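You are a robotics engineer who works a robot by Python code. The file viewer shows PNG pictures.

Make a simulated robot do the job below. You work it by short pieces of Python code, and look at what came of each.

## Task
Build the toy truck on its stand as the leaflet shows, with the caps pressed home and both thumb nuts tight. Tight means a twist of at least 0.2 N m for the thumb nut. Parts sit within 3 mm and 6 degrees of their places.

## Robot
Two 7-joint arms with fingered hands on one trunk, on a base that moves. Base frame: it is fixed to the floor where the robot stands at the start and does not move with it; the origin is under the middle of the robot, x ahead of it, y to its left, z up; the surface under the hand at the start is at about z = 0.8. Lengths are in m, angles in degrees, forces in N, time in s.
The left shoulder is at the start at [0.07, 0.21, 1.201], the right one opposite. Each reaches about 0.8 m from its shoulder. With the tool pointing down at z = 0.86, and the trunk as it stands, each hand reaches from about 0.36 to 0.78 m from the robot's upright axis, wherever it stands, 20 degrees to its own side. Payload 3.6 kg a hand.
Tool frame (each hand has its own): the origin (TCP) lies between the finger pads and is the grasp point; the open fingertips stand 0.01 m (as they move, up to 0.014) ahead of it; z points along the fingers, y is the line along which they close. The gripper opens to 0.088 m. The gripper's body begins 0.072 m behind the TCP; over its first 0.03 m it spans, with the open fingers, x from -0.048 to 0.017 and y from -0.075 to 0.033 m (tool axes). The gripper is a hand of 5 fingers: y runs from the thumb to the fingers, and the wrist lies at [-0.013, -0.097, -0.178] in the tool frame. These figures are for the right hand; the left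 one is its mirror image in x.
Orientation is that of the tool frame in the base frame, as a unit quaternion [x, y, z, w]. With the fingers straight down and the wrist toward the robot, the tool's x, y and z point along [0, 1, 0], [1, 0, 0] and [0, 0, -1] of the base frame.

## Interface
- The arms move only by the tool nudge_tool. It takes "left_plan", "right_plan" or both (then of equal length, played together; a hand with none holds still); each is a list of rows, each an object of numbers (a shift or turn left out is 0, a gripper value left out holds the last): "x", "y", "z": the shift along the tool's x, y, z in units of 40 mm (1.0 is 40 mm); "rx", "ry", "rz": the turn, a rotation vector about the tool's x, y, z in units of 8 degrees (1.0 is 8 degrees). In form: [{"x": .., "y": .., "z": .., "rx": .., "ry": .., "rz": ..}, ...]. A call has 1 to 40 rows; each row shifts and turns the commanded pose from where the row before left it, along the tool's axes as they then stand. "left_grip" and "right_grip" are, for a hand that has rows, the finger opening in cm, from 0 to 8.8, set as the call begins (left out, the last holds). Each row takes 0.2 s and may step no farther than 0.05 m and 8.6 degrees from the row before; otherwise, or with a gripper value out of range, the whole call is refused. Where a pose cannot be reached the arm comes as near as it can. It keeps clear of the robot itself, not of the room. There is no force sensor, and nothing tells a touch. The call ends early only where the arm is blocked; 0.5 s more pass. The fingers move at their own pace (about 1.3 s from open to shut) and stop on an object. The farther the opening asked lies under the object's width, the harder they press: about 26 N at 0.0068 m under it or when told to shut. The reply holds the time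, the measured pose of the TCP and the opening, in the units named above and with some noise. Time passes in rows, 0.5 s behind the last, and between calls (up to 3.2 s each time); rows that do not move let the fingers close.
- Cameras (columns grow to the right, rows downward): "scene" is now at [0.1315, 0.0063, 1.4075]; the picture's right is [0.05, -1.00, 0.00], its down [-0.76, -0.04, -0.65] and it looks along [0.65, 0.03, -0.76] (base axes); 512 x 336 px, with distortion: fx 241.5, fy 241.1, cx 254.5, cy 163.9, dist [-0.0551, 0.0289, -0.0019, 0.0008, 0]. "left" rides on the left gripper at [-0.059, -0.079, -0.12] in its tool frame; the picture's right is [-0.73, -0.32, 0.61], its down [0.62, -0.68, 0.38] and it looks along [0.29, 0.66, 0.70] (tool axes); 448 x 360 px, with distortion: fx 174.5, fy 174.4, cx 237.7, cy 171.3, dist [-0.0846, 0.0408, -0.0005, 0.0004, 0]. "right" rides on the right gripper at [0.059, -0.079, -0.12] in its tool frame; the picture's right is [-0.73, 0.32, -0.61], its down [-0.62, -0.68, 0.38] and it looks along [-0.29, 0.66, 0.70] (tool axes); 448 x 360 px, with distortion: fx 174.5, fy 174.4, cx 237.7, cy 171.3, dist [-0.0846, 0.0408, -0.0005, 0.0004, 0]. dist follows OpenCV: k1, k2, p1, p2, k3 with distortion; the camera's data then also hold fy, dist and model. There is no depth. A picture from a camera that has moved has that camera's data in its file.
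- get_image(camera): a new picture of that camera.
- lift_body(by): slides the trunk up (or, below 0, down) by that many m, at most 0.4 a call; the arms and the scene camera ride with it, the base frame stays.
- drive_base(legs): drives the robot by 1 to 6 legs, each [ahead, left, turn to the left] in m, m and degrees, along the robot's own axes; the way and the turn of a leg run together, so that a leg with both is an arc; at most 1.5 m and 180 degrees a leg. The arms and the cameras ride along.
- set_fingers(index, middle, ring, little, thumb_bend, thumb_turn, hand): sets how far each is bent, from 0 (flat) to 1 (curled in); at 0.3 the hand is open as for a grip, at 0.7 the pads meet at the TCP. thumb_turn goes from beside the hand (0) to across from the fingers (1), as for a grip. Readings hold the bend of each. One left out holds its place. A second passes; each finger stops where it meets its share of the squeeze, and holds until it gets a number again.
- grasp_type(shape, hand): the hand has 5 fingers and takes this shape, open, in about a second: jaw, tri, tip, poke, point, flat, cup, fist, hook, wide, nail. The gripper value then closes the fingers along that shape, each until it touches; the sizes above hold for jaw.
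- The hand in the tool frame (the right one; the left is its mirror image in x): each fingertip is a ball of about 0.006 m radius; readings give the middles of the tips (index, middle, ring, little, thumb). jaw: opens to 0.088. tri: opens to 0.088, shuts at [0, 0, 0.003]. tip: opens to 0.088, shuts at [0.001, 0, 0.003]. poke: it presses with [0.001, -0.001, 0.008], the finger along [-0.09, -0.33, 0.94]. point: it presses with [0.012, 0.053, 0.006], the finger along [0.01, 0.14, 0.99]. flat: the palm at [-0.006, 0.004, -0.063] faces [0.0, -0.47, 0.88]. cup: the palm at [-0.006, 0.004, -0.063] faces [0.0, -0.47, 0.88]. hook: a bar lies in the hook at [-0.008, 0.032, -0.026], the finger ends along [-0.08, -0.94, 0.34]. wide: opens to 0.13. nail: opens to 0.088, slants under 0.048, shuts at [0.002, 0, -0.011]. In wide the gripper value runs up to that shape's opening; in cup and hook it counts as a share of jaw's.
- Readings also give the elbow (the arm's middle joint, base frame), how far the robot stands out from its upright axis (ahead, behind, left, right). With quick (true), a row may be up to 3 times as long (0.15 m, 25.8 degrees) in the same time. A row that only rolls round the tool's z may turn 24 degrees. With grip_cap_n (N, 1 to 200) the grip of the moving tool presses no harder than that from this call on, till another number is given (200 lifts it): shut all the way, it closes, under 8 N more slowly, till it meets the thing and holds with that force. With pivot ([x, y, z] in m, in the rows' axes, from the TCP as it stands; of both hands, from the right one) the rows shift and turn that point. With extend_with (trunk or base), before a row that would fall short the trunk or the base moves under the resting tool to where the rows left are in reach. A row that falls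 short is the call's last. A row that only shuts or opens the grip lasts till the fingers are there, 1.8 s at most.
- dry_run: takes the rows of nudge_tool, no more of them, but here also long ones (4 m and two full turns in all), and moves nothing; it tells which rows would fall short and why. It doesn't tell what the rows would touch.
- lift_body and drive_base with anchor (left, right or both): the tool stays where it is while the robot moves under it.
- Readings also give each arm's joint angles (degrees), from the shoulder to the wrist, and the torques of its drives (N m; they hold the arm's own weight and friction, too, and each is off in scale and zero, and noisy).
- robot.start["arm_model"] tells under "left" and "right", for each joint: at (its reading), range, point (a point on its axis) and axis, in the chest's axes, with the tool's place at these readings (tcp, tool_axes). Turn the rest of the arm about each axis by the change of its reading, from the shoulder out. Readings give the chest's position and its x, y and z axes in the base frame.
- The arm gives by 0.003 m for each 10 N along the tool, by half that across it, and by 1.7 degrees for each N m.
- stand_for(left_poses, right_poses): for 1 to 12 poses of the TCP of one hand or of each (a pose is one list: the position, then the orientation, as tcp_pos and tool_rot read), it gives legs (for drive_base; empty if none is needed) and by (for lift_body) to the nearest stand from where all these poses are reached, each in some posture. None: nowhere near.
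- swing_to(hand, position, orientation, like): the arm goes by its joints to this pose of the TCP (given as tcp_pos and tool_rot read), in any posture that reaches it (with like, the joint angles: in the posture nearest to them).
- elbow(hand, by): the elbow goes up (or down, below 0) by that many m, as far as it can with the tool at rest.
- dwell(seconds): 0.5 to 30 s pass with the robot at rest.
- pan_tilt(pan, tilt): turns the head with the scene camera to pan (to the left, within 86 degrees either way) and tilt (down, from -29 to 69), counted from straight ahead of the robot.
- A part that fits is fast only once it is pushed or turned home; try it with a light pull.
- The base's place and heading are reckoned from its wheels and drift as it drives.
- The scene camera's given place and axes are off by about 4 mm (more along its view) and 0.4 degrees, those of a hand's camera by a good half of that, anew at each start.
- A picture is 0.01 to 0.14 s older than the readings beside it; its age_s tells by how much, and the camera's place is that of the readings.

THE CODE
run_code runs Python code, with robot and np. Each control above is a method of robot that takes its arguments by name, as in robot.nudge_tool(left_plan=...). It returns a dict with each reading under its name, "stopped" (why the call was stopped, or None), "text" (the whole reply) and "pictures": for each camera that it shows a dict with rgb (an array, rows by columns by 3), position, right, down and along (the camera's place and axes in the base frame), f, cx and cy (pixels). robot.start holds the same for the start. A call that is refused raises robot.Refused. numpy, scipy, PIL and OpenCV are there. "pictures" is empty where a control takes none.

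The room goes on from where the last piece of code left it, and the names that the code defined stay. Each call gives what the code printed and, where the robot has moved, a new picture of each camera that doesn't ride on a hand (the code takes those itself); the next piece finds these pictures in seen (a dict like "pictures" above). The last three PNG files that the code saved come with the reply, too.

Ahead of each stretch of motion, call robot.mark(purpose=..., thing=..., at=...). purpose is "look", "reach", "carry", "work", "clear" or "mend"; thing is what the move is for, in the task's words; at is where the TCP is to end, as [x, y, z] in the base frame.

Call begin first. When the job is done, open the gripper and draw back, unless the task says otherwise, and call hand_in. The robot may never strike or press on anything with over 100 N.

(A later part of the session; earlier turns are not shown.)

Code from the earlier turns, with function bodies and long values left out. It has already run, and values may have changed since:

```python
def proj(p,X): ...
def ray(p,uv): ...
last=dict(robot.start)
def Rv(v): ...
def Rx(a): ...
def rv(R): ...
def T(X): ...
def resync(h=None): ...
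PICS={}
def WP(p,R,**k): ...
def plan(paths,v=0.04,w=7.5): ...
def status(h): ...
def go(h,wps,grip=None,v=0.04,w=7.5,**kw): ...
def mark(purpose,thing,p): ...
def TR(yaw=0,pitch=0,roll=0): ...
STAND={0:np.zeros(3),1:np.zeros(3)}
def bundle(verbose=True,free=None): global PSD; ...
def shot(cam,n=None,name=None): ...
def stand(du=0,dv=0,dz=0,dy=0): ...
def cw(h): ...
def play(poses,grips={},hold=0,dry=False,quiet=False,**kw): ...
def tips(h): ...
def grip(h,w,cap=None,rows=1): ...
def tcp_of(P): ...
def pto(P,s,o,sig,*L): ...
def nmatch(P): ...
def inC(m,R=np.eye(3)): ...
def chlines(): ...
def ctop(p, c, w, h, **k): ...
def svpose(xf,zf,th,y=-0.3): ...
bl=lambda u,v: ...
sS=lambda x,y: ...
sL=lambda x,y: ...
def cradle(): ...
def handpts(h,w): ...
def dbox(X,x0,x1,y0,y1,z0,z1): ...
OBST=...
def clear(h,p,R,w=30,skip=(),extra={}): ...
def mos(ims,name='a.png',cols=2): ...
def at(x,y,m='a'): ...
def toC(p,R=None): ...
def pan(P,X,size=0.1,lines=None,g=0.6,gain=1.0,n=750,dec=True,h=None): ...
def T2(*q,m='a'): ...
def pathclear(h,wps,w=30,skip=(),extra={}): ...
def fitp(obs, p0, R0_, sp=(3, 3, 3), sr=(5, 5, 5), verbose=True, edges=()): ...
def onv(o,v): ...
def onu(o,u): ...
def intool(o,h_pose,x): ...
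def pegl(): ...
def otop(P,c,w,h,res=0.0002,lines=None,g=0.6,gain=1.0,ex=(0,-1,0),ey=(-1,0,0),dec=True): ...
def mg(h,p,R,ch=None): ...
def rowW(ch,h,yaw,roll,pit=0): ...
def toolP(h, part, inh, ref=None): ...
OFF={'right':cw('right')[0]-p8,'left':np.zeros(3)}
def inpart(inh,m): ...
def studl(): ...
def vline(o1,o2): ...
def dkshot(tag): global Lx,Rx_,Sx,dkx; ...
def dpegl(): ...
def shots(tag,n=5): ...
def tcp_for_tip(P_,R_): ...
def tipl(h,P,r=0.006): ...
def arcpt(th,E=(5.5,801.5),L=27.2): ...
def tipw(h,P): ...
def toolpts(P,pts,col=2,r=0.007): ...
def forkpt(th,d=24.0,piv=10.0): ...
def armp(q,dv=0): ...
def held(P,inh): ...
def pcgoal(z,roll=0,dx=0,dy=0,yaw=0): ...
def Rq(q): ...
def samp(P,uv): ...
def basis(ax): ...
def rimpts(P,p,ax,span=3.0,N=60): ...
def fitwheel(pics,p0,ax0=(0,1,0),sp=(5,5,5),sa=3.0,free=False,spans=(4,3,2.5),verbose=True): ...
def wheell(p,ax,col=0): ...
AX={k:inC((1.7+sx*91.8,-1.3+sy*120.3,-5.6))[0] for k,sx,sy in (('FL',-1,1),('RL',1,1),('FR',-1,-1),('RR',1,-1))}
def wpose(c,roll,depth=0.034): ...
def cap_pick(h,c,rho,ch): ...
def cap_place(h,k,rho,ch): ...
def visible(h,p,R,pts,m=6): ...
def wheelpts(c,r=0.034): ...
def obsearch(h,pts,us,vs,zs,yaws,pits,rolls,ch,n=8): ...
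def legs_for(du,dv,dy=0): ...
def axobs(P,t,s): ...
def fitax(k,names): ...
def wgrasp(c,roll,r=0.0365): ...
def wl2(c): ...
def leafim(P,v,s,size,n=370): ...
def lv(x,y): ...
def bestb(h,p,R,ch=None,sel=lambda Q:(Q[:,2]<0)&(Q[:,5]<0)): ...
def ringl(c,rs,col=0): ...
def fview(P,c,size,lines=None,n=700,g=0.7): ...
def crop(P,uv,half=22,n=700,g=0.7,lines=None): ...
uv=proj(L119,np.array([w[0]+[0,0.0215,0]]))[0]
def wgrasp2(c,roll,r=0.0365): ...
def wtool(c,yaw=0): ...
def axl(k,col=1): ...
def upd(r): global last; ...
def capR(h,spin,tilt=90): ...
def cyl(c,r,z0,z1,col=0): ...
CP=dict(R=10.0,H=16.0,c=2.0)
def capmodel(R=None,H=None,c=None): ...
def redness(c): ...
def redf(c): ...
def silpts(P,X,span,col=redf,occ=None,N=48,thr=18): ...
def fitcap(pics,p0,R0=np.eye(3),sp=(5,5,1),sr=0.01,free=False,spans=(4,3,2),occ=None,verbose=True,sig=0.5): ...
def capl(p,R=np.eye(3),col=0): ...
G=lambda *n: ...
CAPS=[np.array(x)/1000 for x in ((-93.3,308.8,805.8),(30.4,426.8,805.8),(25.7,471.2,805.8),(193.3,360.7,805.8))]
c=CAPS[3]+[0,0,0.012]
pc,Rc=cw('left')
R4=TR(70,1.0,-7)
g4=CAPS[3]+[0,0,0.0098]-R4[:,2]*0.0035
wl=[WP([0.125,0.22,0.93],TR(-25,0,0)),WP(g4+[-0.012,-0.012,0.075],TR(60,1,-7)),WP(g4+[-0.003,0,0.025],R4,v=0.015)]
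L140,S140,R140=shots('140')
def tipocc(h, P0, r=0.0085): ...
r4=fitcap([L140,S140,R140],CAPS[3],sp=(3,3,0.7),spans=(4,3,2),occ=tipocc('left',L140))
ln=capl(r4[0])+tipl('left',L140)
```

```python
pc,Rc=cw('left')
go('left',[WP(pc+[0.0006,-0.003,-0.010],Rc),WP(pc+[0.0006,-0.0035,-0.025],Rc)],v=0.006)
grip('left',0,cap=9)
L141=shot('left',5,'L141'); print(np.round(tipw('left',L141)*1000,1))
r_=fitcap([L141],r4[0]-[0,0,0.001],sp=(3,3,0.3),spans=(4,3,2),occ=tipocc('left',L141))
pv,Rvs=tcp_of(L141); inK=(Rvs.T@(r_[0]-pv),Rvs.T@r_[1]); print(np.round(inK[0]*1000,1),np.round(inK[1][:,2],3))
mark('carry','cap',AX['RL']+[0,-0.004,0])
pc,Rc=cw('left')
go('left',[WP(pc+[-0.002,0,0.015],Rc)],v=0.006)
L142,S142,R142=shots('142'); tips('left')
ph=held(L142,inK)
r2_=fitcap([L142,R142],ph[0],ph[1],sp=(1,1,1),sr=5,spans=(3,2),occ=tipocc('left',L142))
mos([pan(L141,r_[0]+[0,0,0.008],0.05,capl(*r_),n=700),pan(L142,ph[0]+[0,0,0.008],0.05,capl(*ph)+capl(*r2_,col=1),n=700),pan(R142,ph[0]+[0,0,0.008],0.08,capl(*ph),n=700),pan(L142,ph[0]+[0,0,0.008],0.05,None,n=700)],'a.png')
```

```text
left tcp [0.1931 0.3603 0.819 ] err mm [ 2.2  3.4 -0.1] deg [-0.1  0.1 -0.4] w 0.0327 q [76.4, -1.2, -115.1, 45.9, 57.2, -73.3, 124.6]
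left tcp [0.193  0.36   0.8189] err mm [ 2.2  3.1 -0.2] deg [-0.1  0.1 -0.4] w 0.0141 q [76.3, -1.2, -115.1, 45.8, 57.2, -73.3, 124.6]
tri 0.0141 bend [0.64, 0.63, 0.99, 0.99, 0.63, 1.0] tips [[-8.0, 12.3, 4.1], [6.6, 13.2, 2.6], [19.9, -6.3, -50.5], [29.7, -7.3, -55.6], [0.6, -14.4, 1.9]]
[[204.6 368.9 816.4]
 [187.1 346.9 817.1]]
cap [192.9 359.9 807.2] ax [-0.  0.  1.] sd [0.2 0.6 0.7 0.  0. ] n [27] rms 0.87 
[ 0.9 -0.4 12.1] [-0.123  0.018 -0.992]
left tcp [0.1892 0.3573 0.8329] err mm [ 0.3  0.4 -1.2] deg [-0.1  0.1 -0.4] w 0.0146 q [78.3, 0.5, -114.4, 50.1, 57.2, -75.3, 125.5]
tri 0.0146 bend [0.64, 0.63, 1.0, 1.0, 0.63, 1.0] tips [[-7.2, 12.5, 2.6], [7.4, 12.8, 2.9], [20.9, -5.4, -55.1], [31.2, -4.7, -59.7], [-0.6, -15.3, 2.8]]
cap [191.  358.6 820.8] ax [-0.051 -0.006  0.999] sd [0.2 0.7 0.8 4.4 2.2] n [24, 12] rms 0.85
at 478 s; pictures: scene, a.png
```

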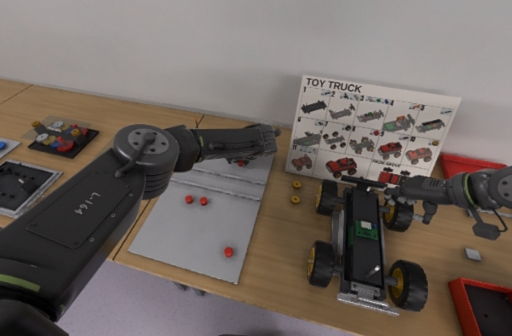

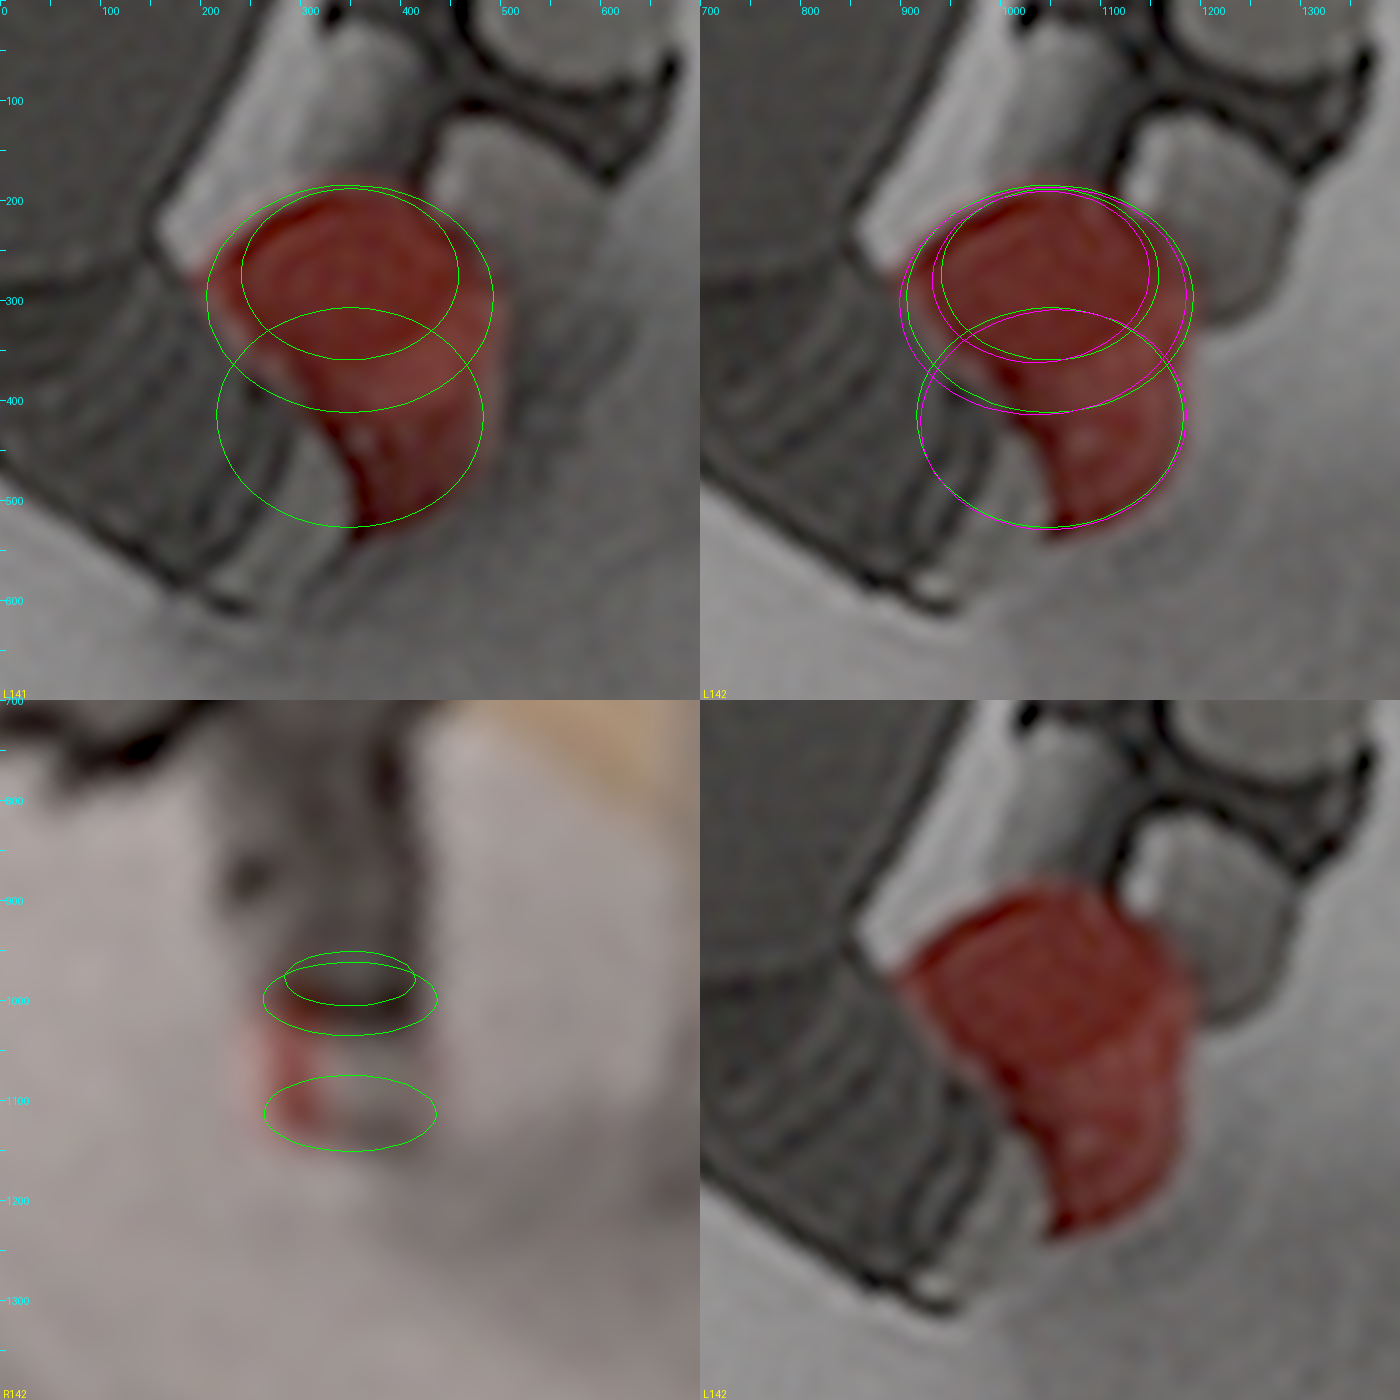

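```python
_=fitcap([L141,L140,S140],r_[0],sp=(3,3,1),free=True,spans=(3,2,2),occ=lambda P,q:tipocc('left',P if P['cam']=='left' else L140)(P,q))
_=fitcap([L140,PICS['L122'],PICS['R122'],PICS['R108']],r_[0],sp=(3,3,1),free=True,spans=(3,2,2))
CP.update(R=10.3,H=17.0,c=2.0)
r2_=fitcap([L142,R142],ph[0],ph[1],sp=(0.7,0.7,0.5),sr=4,spans=(3,2),occ=tipocc('left',L142))
pv,Rvs=tcp_of(L142); inK=(Rvs.T@(r2_[0]-pv),Rvs.T@r2_[1]); print(np.round(inK[0]*1000,1),np.round(inK[1][:,2],3))
AX['RL']=np.array([0.1029,0.1160,0.8612])
def alignz(R,az_tool,az_goal):
    a_=R@az_tool; v_=np.cross(a_,az_goal); s=np.linalg.norm(v_)
    return R if s<1e-9 else Rv(np.degrees(np.arctan2(s,a_@az_goal))*v_/s)@R
def ktool(h,k,gap,spin,d=(0,0,0),tilt=90):
    s=np.sign(AX[k][1]); R=alignz(capR(h,spin),inK[1][:,2],np.array([0,s,0.])); R=Rx(s*(90-tilt))@R
    return AX[k]+[0,s*gap,0]+np.array(d)/1000-R@inK[0]+OFF[h],R
OFF['left']=np.array([0.0,0.0,0.0])
pc,Rc=cw('left'); e=ktool('left','RL',0.012,86)
wl=[WP([0.15,0.335,0.865],Rv(0.1*rv(e[1]@Rc.T))@Rc,v=0.015),WP([0.115,0.235,0.895],Rv(0.62*rv(e[1]@Rc.T))@Rc),WP(e[0]+[0,0.022,0.014],Rv(0.95*rv(e[1]@Rc.T))@Rc),WP(*e,v=0.008)]
print([bestb('left',p,R)[:2] for p,R in plan({'left':wl},w=6)['left']][::2]); print(pathclear('left',wl,15,skip=('axR',)))
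go('left',wl,w=6,dry=True)
```

```text
cap [193.  359.5 807.4] ax [0. 0. 1.] sd [0.2 0.4 0.8 0.  0. ] n [27, 32, 40] rms 0.68 [10.3 16.9  2.6]
cap [193.9 360.4 807.9] ax [0. 0. 1.] sd [0.1 0.1 0.6 0.  0. ] n [38, 47, 48, 45] rms 0.91 [10.7 15.5  3.6]
cap [190.5 358.4 820.2] ax [-0.012  0.004  1.   ] sd [0.2 0.6 0.8 3.6 1.8] n [24, 12] rms 0.63 
[ 1.1 -0.8 12.8] [-0.11   0.018 -0.994]
[(13, [87, -3, -131, 55, 75, -68, 131]), (15, [93, 1, -132, 66, 79, -66, 136]), (18, [95, 6, -127, 73, 82, -63, 138]), (23, [94, 10, -123, 76, 87, -58, 137]), (28, [92, 14, -119, 78, 91, -53, 135]), (33, [89, 17, -114, 79, 96, -48, 133]), (38, [84, 19, -109, 79, 102, -43, 129]), (42, [76, 20, -104, 77, 108, -39, 122]), (42, [67, 19, -95, 73, 111, -38, 115]), (40, [61, 17, -89, 71, 111, -39, 112]), (38, [61, 15, -92, 68, 118, -36, 106])]
[(21, 'rbT', 6), (33, 'rbT', 6), (41, 'mat', 1), (47, 'mat', 1), (52, 'mat', 1), (56, 'mat', 1), (59, 'mat', 1), (63, 'mat', 1), (66, 'mat', 1), (66, 'mat', 5), (60, 'mat', 5), (51, 'nuts', 1), (39, 'nuts', 5), (27, 'nuts', 5), (22, 'nuts', 5), (17, 'nuts', 5), (12, 'nuts', 5), (8, 'nuts', 5)]
21 rows: every row is in reach
at 478 s; pictures: scene
```

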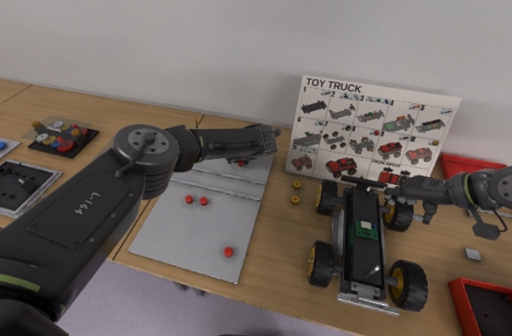

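```python
print(cw('left'))
for w_ in wl: print(w_)
print(e)
print(inK)
```

```text
(array([0.189 , 0.3568, 0.8341]), array([[-0.9316,  0.343 ,  0.1204],
       [ 0.3425,  0.9392, -0.0255],
       [-0.1219,  0.0175, -0.9924]]))
{'p': array([0.15 , 0.335, 0.865]), 'R': array([[-0.9416,  0.3217,  0.0999],
       [ 0.3014,  0.9369, -0.177 ],
       [-0.1505, -0.1366, -0.9791]]), 'v': 0.015}
{'p': array([0.115, 0.235, 0.895]), 'R': array([[-0.9828,  0.1742,  0.0612],
       [ 0.0476,  0.5592, -0.8277],
       [-0.1784, -0.8105, -0.5579]])}
{'p': array([0.1026, 0.1628, 0.8746]), 'R': array([[-0.9916,  0.0808,  0.1013],
       [-0.0936,  0.0943, -0.9911],
       [-0.0896, -0.9923, -0.086 ]])}
{'p': array([0.1026, 0.1408, 0.8606]), 'R': array([[-0.9914,  0.0688,  0.1113],
       [-0.1103,  0.0176, -0.9937],
       [-0.0703, -0.9975, -0.0099]]), 'v': 0.008}
(array([0.1026, 0.1408, 0.8606]), array([[-0.9914,  0.0688,  0.1113],
       [-0.1103,  0.0176, -0.9937],
       [-0.0703, -0.9975, -0.0099]]))
(array([ 0.0011, -0.0008,  0.0128]), array([[-0.9312,  0.3475, -0.1103],
       [ 0.3477,  0.9374,  0.0176],
       [ 0.1096, -0.022 , -0.9937]]))
at 478 s; pictures: none, as the robot has not moved
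```

```python
mark('carry','cap',e[0])
r=go('left',wl,w=6)
status('left')
L,S,R_=shots('cap',143)
```

```text
left tcp [0.104  0.1427 0.8609] err mm [1.4 1.8 0.3] deg [-0.2 -0.2  0.1] w 0.0147 q [54.6, 15.1, -80.2, 67.9, 105.7, -42.0, 110.1]
left tcp [0.104  0.1427 0.8609] err mm [1.4 1.8 0.3] deg [-0.2 -0.2  0.1] w 0.0147 q [54.6, 15.1, -80.2, 67.9, 105.7, -42.0, 110.1]
at 483 s; pictures: scene
```

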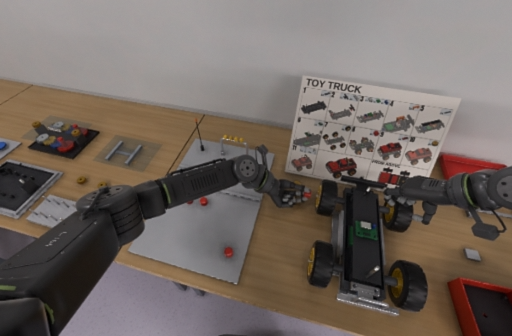

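```python
import inspect
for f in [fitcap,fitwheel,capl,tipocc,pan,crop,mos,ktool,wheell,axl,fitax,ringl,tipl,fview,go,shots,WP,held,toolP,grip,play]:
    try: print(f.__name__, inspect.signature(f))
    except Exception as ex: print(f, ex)
print(CP, AX)
from PIL import Image
Image.fromarray(np.array(Image.fromarray(L['rgb']).resize((1344,1080),Image.LANCZOS))).save('a.png')
Image.fromarray(np.array(Image.fromarray(R_['rgb']).resize((1344,1080),Image.LANCZOS))).save('b.png')
```

```text
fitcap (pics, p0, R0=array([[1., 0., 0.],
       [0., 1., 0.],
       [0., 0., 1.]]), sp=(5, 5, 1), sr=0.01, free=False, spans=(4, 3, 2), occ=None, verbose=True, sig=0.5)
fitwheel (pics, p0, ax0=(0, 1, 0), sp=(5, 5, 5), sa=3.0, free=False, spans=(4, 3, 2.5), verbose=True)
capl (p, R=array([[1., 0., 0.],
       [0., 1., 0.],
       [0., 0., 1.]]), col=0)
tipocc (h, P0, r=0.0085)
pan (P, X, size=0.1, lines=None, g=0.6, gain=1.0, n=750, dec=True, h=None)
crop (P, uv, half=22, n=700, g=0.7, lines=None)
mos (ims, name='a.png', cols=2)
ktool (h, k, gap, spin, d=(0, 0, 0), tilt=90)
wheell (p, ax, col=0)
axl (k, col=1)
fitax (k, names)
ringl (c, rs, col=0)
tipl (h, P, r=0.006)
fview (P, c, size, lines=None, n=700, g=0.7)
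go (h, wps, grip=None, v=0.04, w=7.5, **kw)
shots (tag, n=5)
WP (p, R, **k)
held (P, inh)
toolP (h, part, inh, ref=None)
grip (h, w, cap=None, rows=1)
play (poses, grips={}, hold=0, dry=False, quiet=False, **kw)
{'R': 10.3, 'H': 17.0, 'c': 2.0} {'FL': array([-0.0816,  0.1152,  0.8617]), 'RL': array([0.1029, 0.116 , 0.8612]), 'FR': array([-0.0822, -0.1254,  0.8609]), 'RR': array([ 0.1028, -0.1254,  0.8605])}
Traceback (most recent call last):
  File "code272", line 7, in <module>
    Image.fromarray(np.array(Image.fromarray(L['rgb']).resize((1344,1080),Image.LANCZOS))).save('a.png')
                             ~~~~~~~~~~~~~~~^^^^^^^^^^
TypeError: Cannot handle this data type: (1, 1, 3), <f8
at 483 s; pictures: none, as the robot has not moved
```

```python
print(L.keys(), L['rgb'].max())
def sv(P,name,s=3,g=0.7):
    a=P['rgb'].astype(float); 
    if a.max()>2: a=a/255
    im=Image.fromarray((np.clip(a,0,1)**g*255).astype(np.uint8)); im.resize((im.width*s,im.height*s),Image.LANCZOS).save(name)
sv(L,'a.png')
pk,Rk=held(L,inK); print(pk,Rk)
X=np.array([0.103,0.122,0.861])
ims=[pan(P,X,0.10,n=740) for P in (L,S,R_)]
mos(ims,'b.png',2)
```

```text
dict_keys(['position', 'right', 'down', 'along', 'f', 'cx', 'cy', 'fy', 'dist', 'model', 'age_s', 'rgb', 'cam', 't', 'read', 'raw', 'stand', 'cmd', 'rp', 'name', 'g', 'd']) 201.21678321678323
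[0.1042 0.1305 0.8612] [[ 0.9597 -0.281  -0.0005]
 [-0.0001 -0.002   1.    ]
 [-0.281  -0.9597 -0.002 ]]
at 483 s; pictures: a.png, b.png
```

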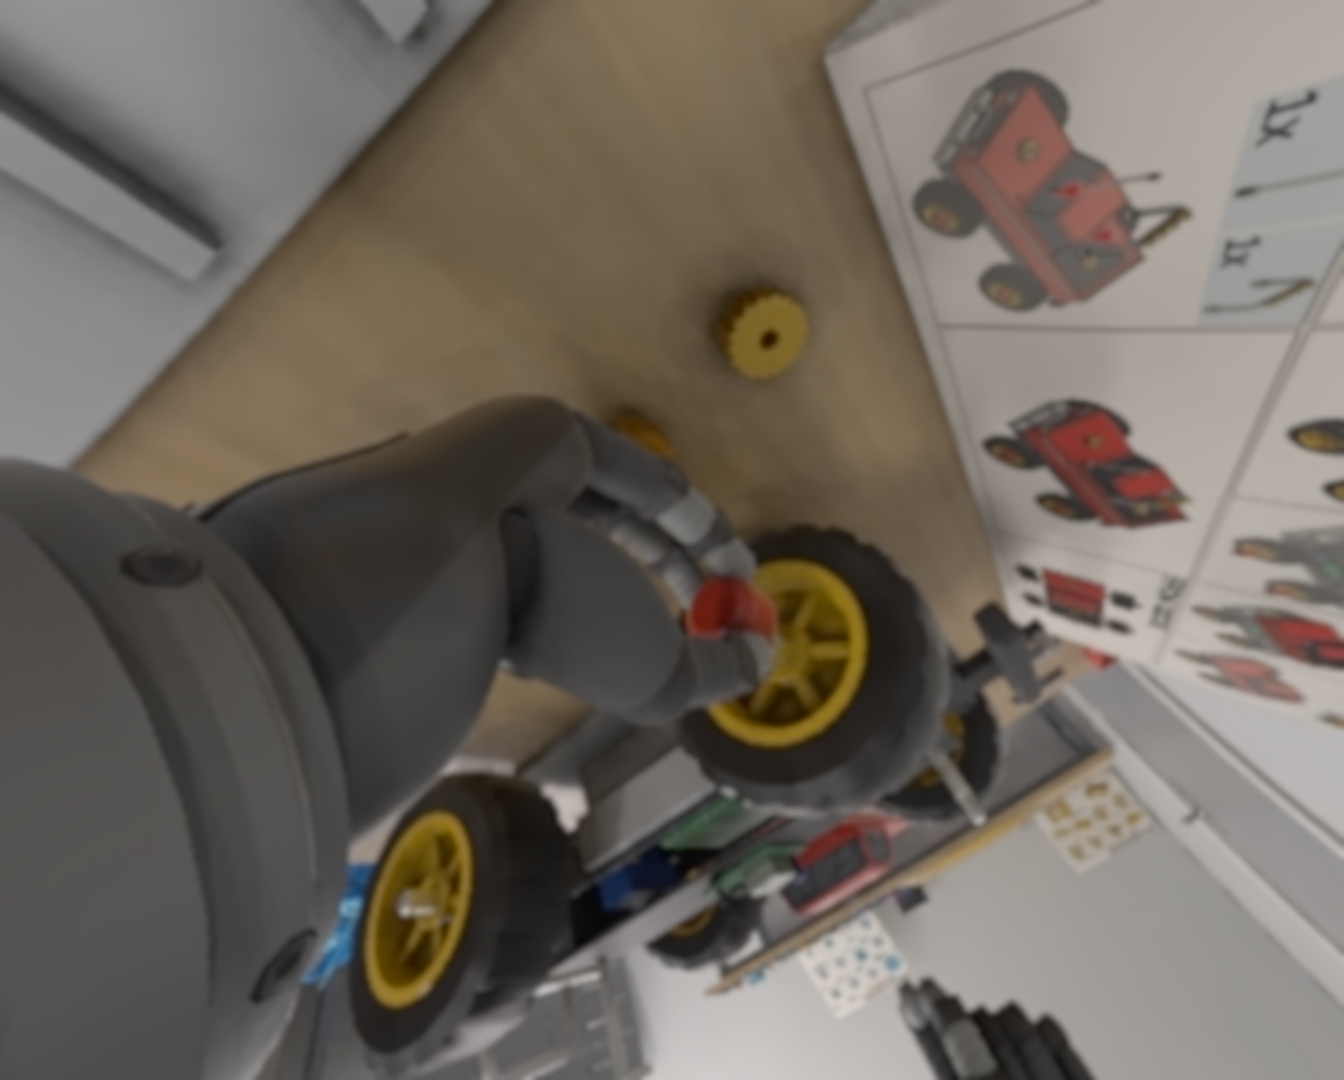

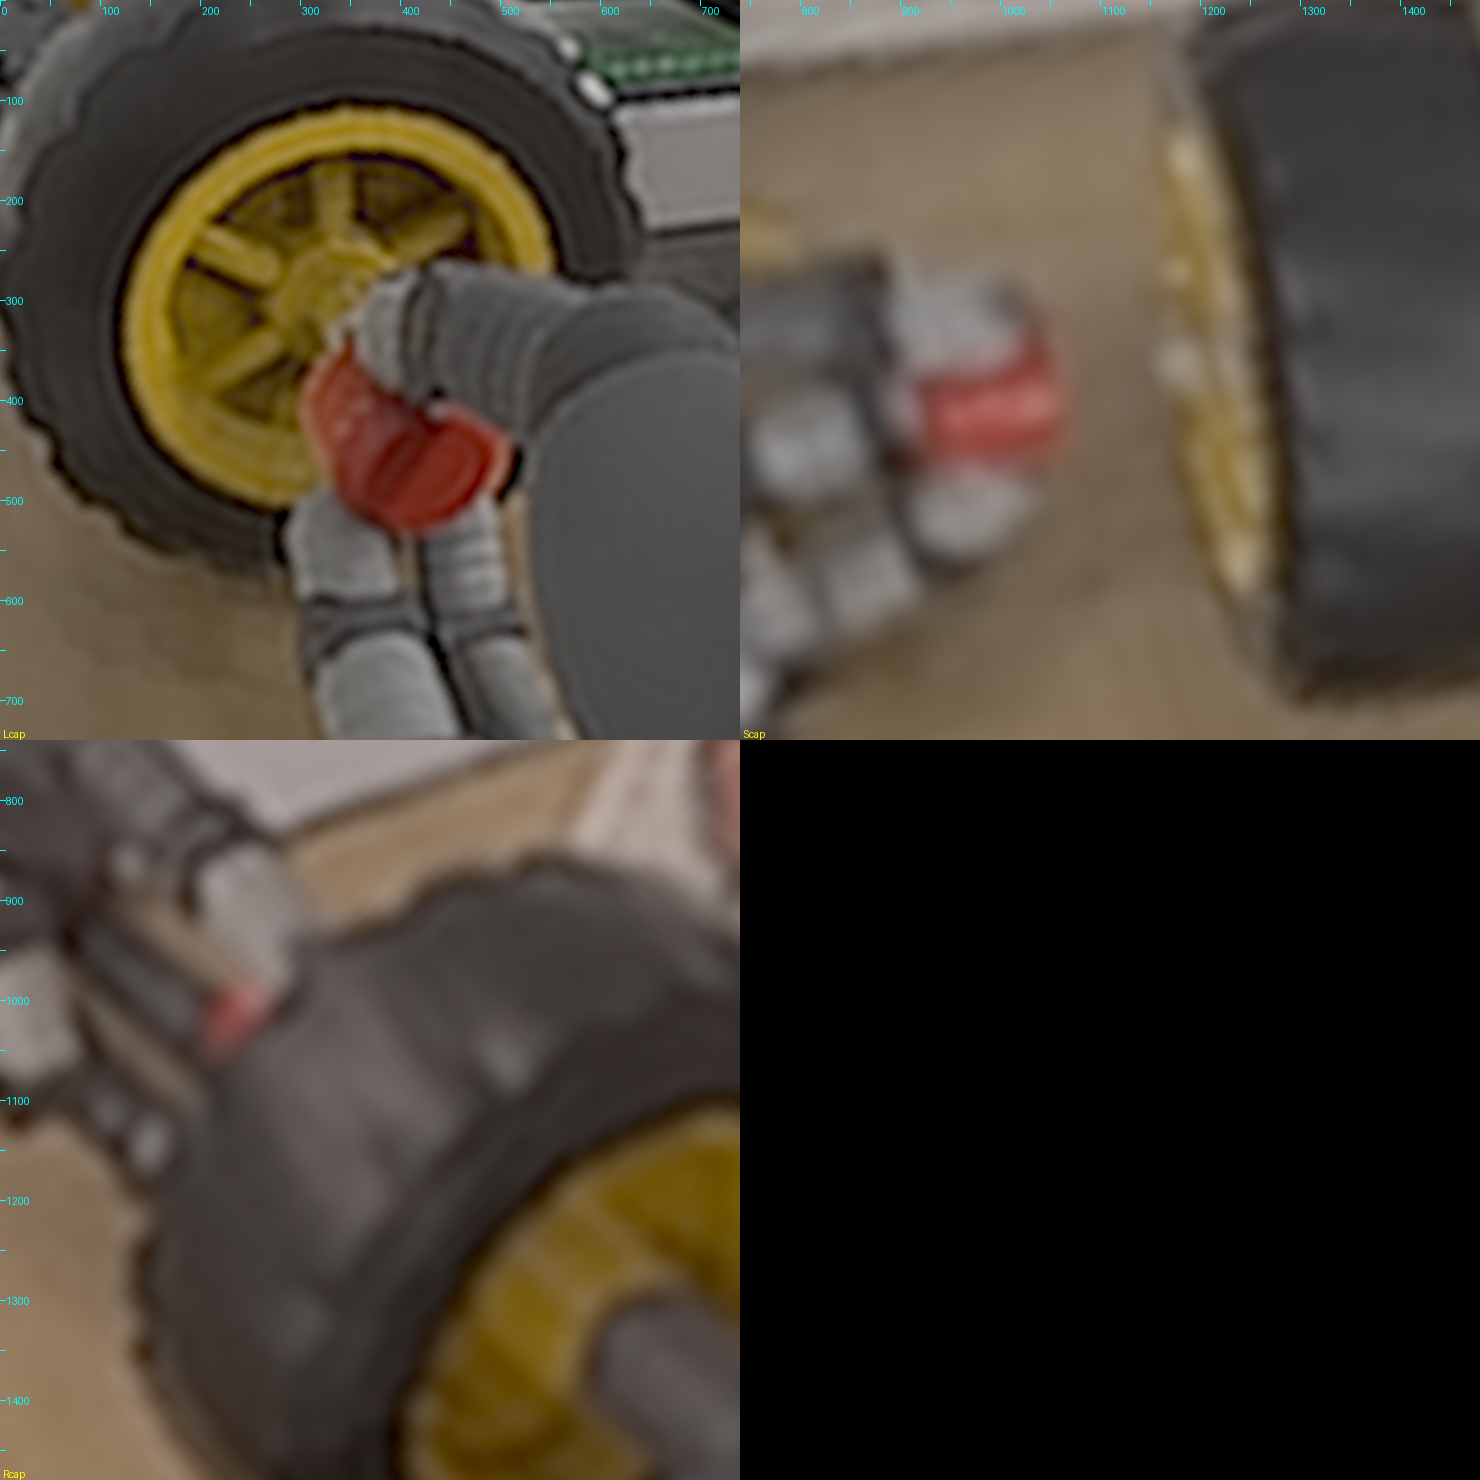

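```python
pk,Rk=held(L,inK)
occ=tipocc('left',L)
p1,R1=fitcap([L],pk,Rk,sp=(1.5,1.5,1.5),sr=5,occ=occ)
p2,R2_=fitcap([L,S],pk,Rk,sp=(3,3,3),sr=5,occ=occ)
print(p1*1000,R1[:,2]);print(p2*1000,R2_[:,2])
wc0=np.array([0.1029,0.088,0.8612])
c1,a1=fitwheel([L],wc0,sp=(3,2,3),sa=1.5)
c2,a2=fitwheel([L,S],wc0,sp=(3,3,3),sa=1.5)
print(c1*1000,a1,c2*1000,a2)
ln=capl(p2,R2_)+wheell(c2,a2,1)+axl('RL',2)
ims=[pan(P,X,0.07,lines=ln,n=740) for P in (L,S)]
mos(ims,'b.png',2)
```

```text
cap [104.9 132.8 862.7] ax [-0.095  0.995  0.036] sd [0.4 1.3 1.1 4.6 3.3] n [26] rms 0.81 
cap [104.5 131.1 861.6] ax [-0.127  0.992  0.02 ] sd [0.4 0.7 0.8 3.9 3.1] n [26, 27] rms 0.66 
[104.8543 132.7506 862.661 ] [-0.0946  0.9948  0.0363]
[104.5278 131.1496 861.6142] [-0.1271  0.9917  0.0202]
wheel [101.6  85.1 859.6] ax [ 0.001  1.    -0.006] sd [0.5 0.8 0.7 1.  1. ] n [45] rms 0.59 
wheel [101.7  86.3 860. ] ax [ 0.007  1.    -0.005] sd [0.4 0.5 0.4 0.9 0.8] n [44, 36] rms 0.58 
[101.6441  85.1183 859.5962] [ 0.001   1.     -0.0063] [101.6734  86.337  859.978 ] [ 0.0074  1.     -0.0054]
at 483 s; pictures: b.png
```

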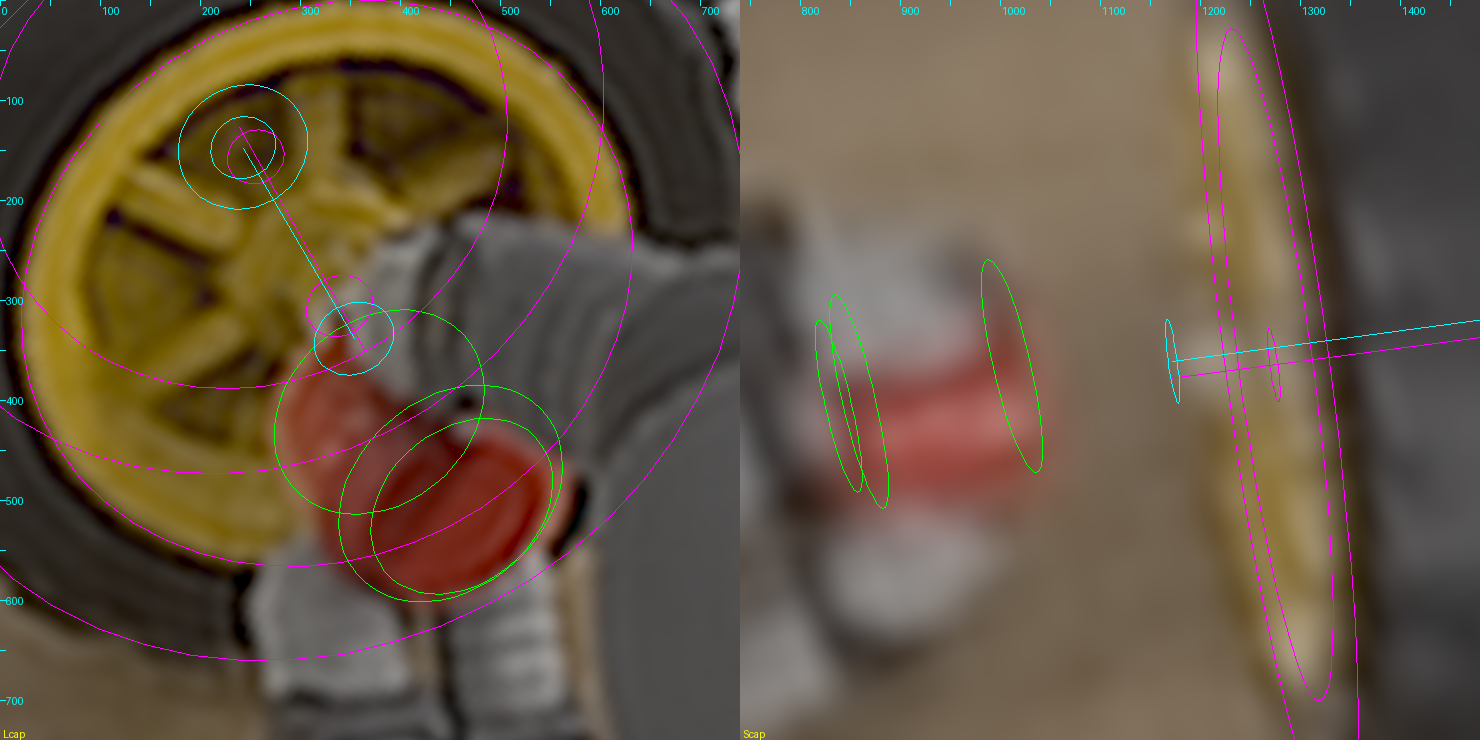

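```python
T=np.array(L['read']['left_fingertips'])*1000; print(T.round(1))
def c3(a,b,c):
    A=np.array([b-a,c-a])*2; y=np.array([b@b-a@a,c@c-a@a]); x=np.linalg.solve(A,y); return x,np.linalg.norm(x-a)
print(c3(T[0,:2],T[1,:2],T[4,:2]))
pt,Rt=tcp_of(L); print(pt*1000, cw('left')[0]*1000, OFF)
print(Rt.T@(p2-pt)*1000, Rt.T@R2_[:,2])
print(Rt.T@(p1-pt)*1000, Rt.T@R1[:,2])
print(L['position'])
```

```text
[[ -8.1  12.4   2.9]
 [  7.7  12.1   3.2]
 [ 20.8  -4.3 -55.1]
 [ 31.5  -3.8 -58.1]
 [  0.4 -15.    1.9]]
(array([-0.4372, -0.2413]), np.float64(14.782447714724213))
[103.913  143.3031 860.5559] [102.6406 140.9039 860.6211] {'right': array([0.0005, 0.0028, 0.0002]), 'left': array([0., 0., 0.])}
[ 0.663  -1.2031 12.1375] [ 0.0145 -0.0135 -0.9998]
[ 0.0868 -2.1991 10.5749] [-0.0192 -0.0273 -0.9994]
[0.1436 0.2651 0.9449]
at 483 s; pictures: none, as the robot has not moved
```

```python
inK=(np.array([0.00075,-0.0011,0.0123]), alignz(inK[1],np.array([0,0,1.]),np.array([0.012,-0.012,-1.])/np.linalg.norm([0.012,-0.012,-1.])))
print(inK[1][:,2])
AX['RL']=np.array([0.1018,0.1158,0.8604])
e=ktool('left','RL',0.003,86)
print(e)
mark('carry','cap',e[0])
e1=ktool('left','RL',0.007,86)
r=go('left',[WP(*e1,v=0.006),WP(*e,v=0.004)],w=4)
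L=shot('left',5,name='L144'); S=shot('scene',5,name='S144')
def kfit(h,k,pics,show=True,name='b.png',sp=(1.2,1.2,1.2)):
    P=pics[0]; s=np.sign(AX[k][1])
    pk,Rk=held(P,inK); occ=tipocc(h,P)
    p,R=fitcap(pics,pk,Rk,sp=sp,sr=4,occ=occ)
    c,a=fitwheel(pics,AX[k]-[0,s*0.029,0.0004],sp=(2,1.2,2),sa=1.0)
    tip=c+[0,s*0.029,0.0004]
    pt,Rt=tcp_of(P)
    print('held',(pk*1000).round(1),'fit',(p*1000).round(1),'axle',(tip*1000).round(1),'cap-axle',((p-tip)*1000).round(1),'inhand',(Rt.T@(p-pt)*1000).round(1),(Rt.T@R[:,2]).round(3))
    if show:
        ln=capl(p,R)+wheell(c,a,1)
        mos([pan(Q,AX[k]+[0,s*0.004,0],0.07,lines=ln,n=740) for Q in pics]+[pan(Q,AX[k]+[0,s*0.004,0],0.07,n=740) for Q in pics],name,len(pics))
    return p,R,tip
o=kfit('left','RL',[L,S])
```

```text
[ 0.012  -0.012  -0.9999]
(array([0.1028, 0.1311, 0.8592]), array([[-0.9975,  0.0697, -0.0128],
       [ 0.012 , -0.012 , -0.9999],
       [-0.0698, -0.9975,  0.0111]]))
left tcp [0.103  0.1324 0.8599] err mm [0.2 1.4 0.7] deg [-0.1  0.2 -0.1] w 0.0147 q [54.4, 9.9, -76.8, 58.1, 110.7, -51.0, 98.1]
cap [102.1 121.2 860.5] ax [0.021 1.    0.012] sd [0.4 0.5 0.5 3.2 1.9] n [25, 27] rms 0.78 
wheel [100.9  86.3 860.7] ax [0.005 1.    0.004] sd [0.4 0.5 0.4 0.8 0.8] n [42, 35] rms 0.49 
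held [102.1 120.8 860.4] fit [102.1 121.2 860.5] axle [100.9 115.3 861.1] cap-axle [ 1.1  5.8 -0.6] inhand [ 0.8 -1.2 11.9] [-0.009 -0.024 -1.   ]
at 484 s; pictures: scene, b.png
```

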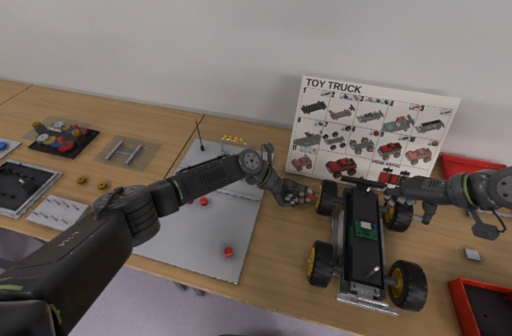

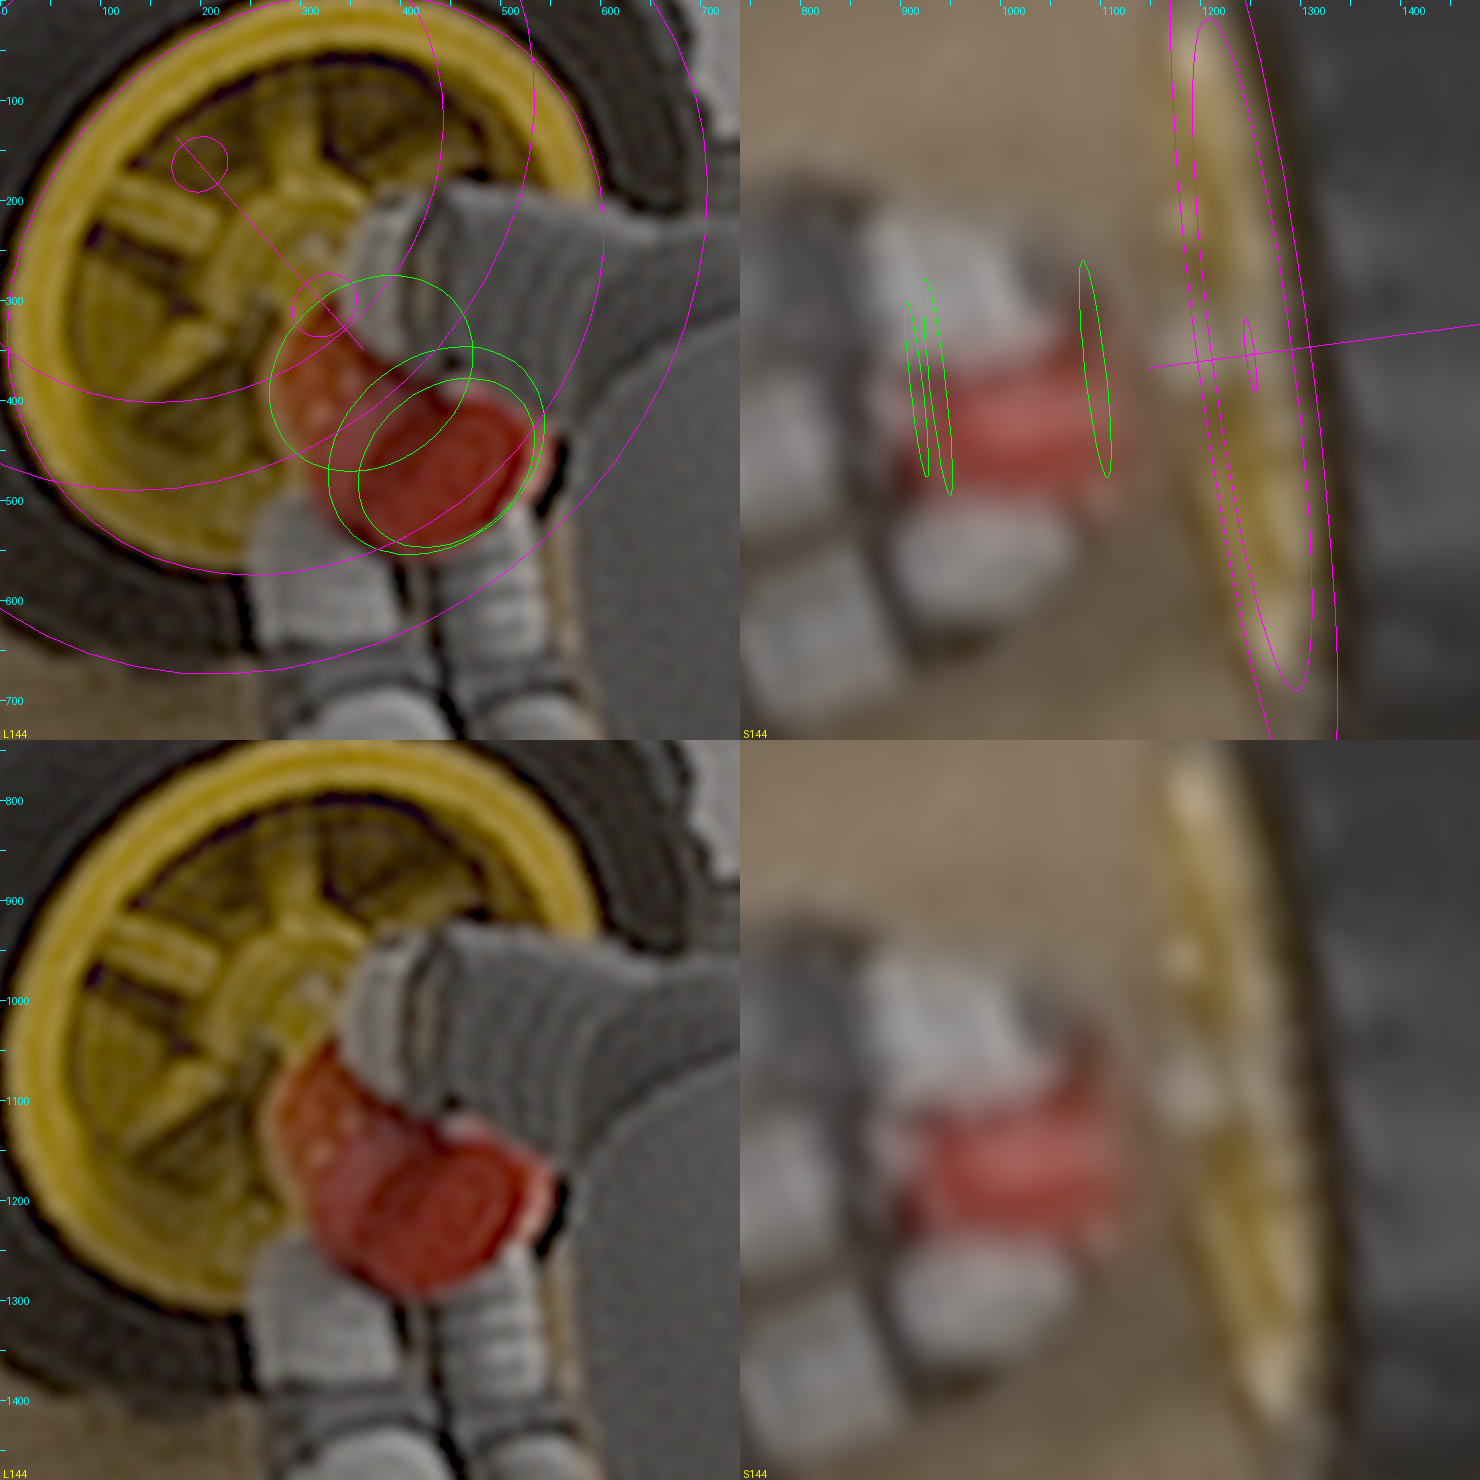

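```python
p0,R0_=cw('left')
mark('work','cap',p0+[-0.0009,-0.011,0.0002])
r=go('left',[WP(p0+[-0.0009,-0.003,0.0002],R0_,v=0.003),WP(p0+[-0.0009,-0.011,0.0002],R0_,v=0.003)],w=4)
L=shot('left',5,name='L145'); S=shot('scene',5,name='S145')
o=kfit('left','RL',[L,S],sp=(1.2,2.5,1.2))
```

```text
left tcp [0.1026 0.1273 0.8601] err mm [0.7 7.2 0.7] deg [-0.   0.1  0.2] w 0.0152 q [54.4, 9.2, -77.2, 58.4, 109.9, -50.3, 99.3]
cap [102.  115.6 860.6] ax [-0.058  0.998 -0.018] sd [0.4 0.5 0.7 3.7 2.6] n [23, 27] rms 0.6 
wheel [101.2  86.4 860.4] ax [0.006 1.    0.01 ] sd [0.4 0.4 0.4 0.7 0.7] n [44, 34] rms 0.47 
held [101.5 114.3 860.6] fit [102.  115.6 860.6] axle [101.2 115.4 860.8] cap-axle [ 0.8  0.2 -0.2] inhand [ 0.3 -1.1 11. ] [ 0.067  0.002 -0.998]
at 485 s; pictures: scene, b.png
```

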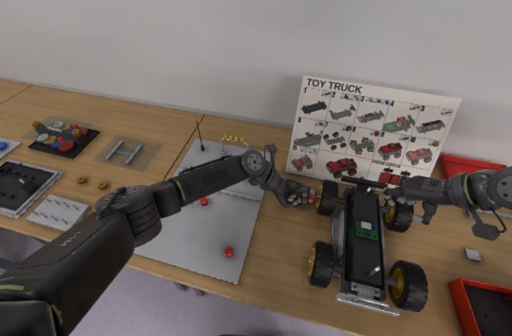

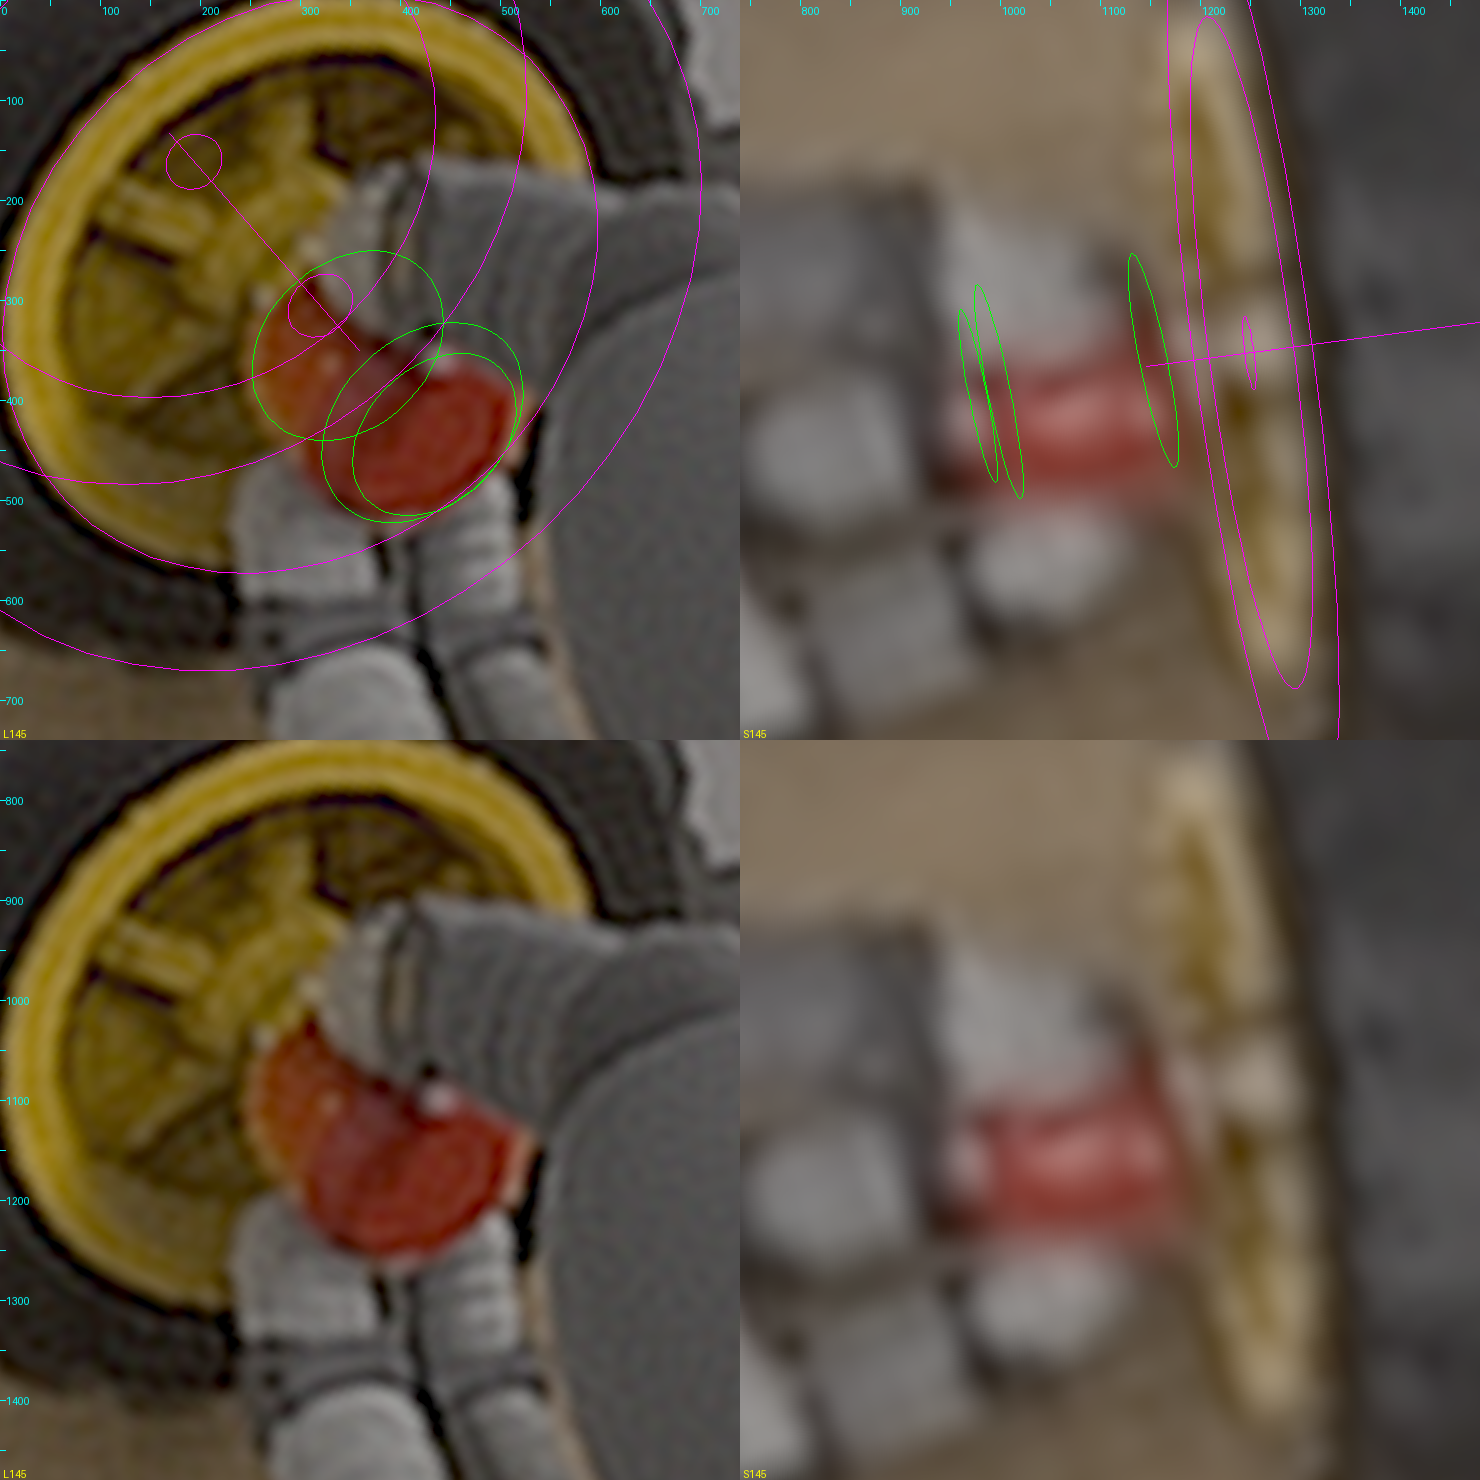

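```python
La,Lb,Lc=G(['L144','L145','Lcap']) if True else None
uv=proj(La,np.array([held(La,inK)[0]]))[0]; print(uv)
ims=[crop(P,uv+[-4,-4],half=28,n=740) for P in (La,Lb,Lc)]
mos(ims,'a.png',2)
for P in (La,Lb): print((np.array(P['read']['left_fingertips'])*1000).round(1)[[0,1,4]])
```

```text
Traceback (most recent call last):
  File "code278", line 1, in <module>
    La,Lb,Lc=G(['L144','L145','Lcap']) if True else None
             ~^^^^^^^^^^^^^^^^^^^^^^^^
  File "code264", line 43, in <lambda>
    G=lambda *n:[PICS[k] for k in n]
                 ~~~~^^^
TypeError: unhashable type: 'list'
at 485 s; pictures: none, as the robot has not moved
```

```python
La,Lb,Lc=G('L144','L145','Lcap')
uv=proj(La,np.array([held(La,inK)[0]]))[0]; print(uv)
ims=[crop(P,uv+[-4,-4],half=28,n=740) for P in (La,Lb,Lc)]
mos(ims,'a.png',2)
for P in (La,Lb): print((np.array(P['read']['left_fingertips'])*1000).round(1)[[0,1,4]])
```

```text
[248.4748 207.3552]
[[ -8.1  12.4   2.9]
 [  7.7  12.1   3.2]
 [  0.4 -15.    1.9]]
[[ -8.1  12.4   2.9]
 [  8.3  13.8   2.6]
 [ -0.6 -14.3   2.2]]
at 485 s; pictures: a.png
```

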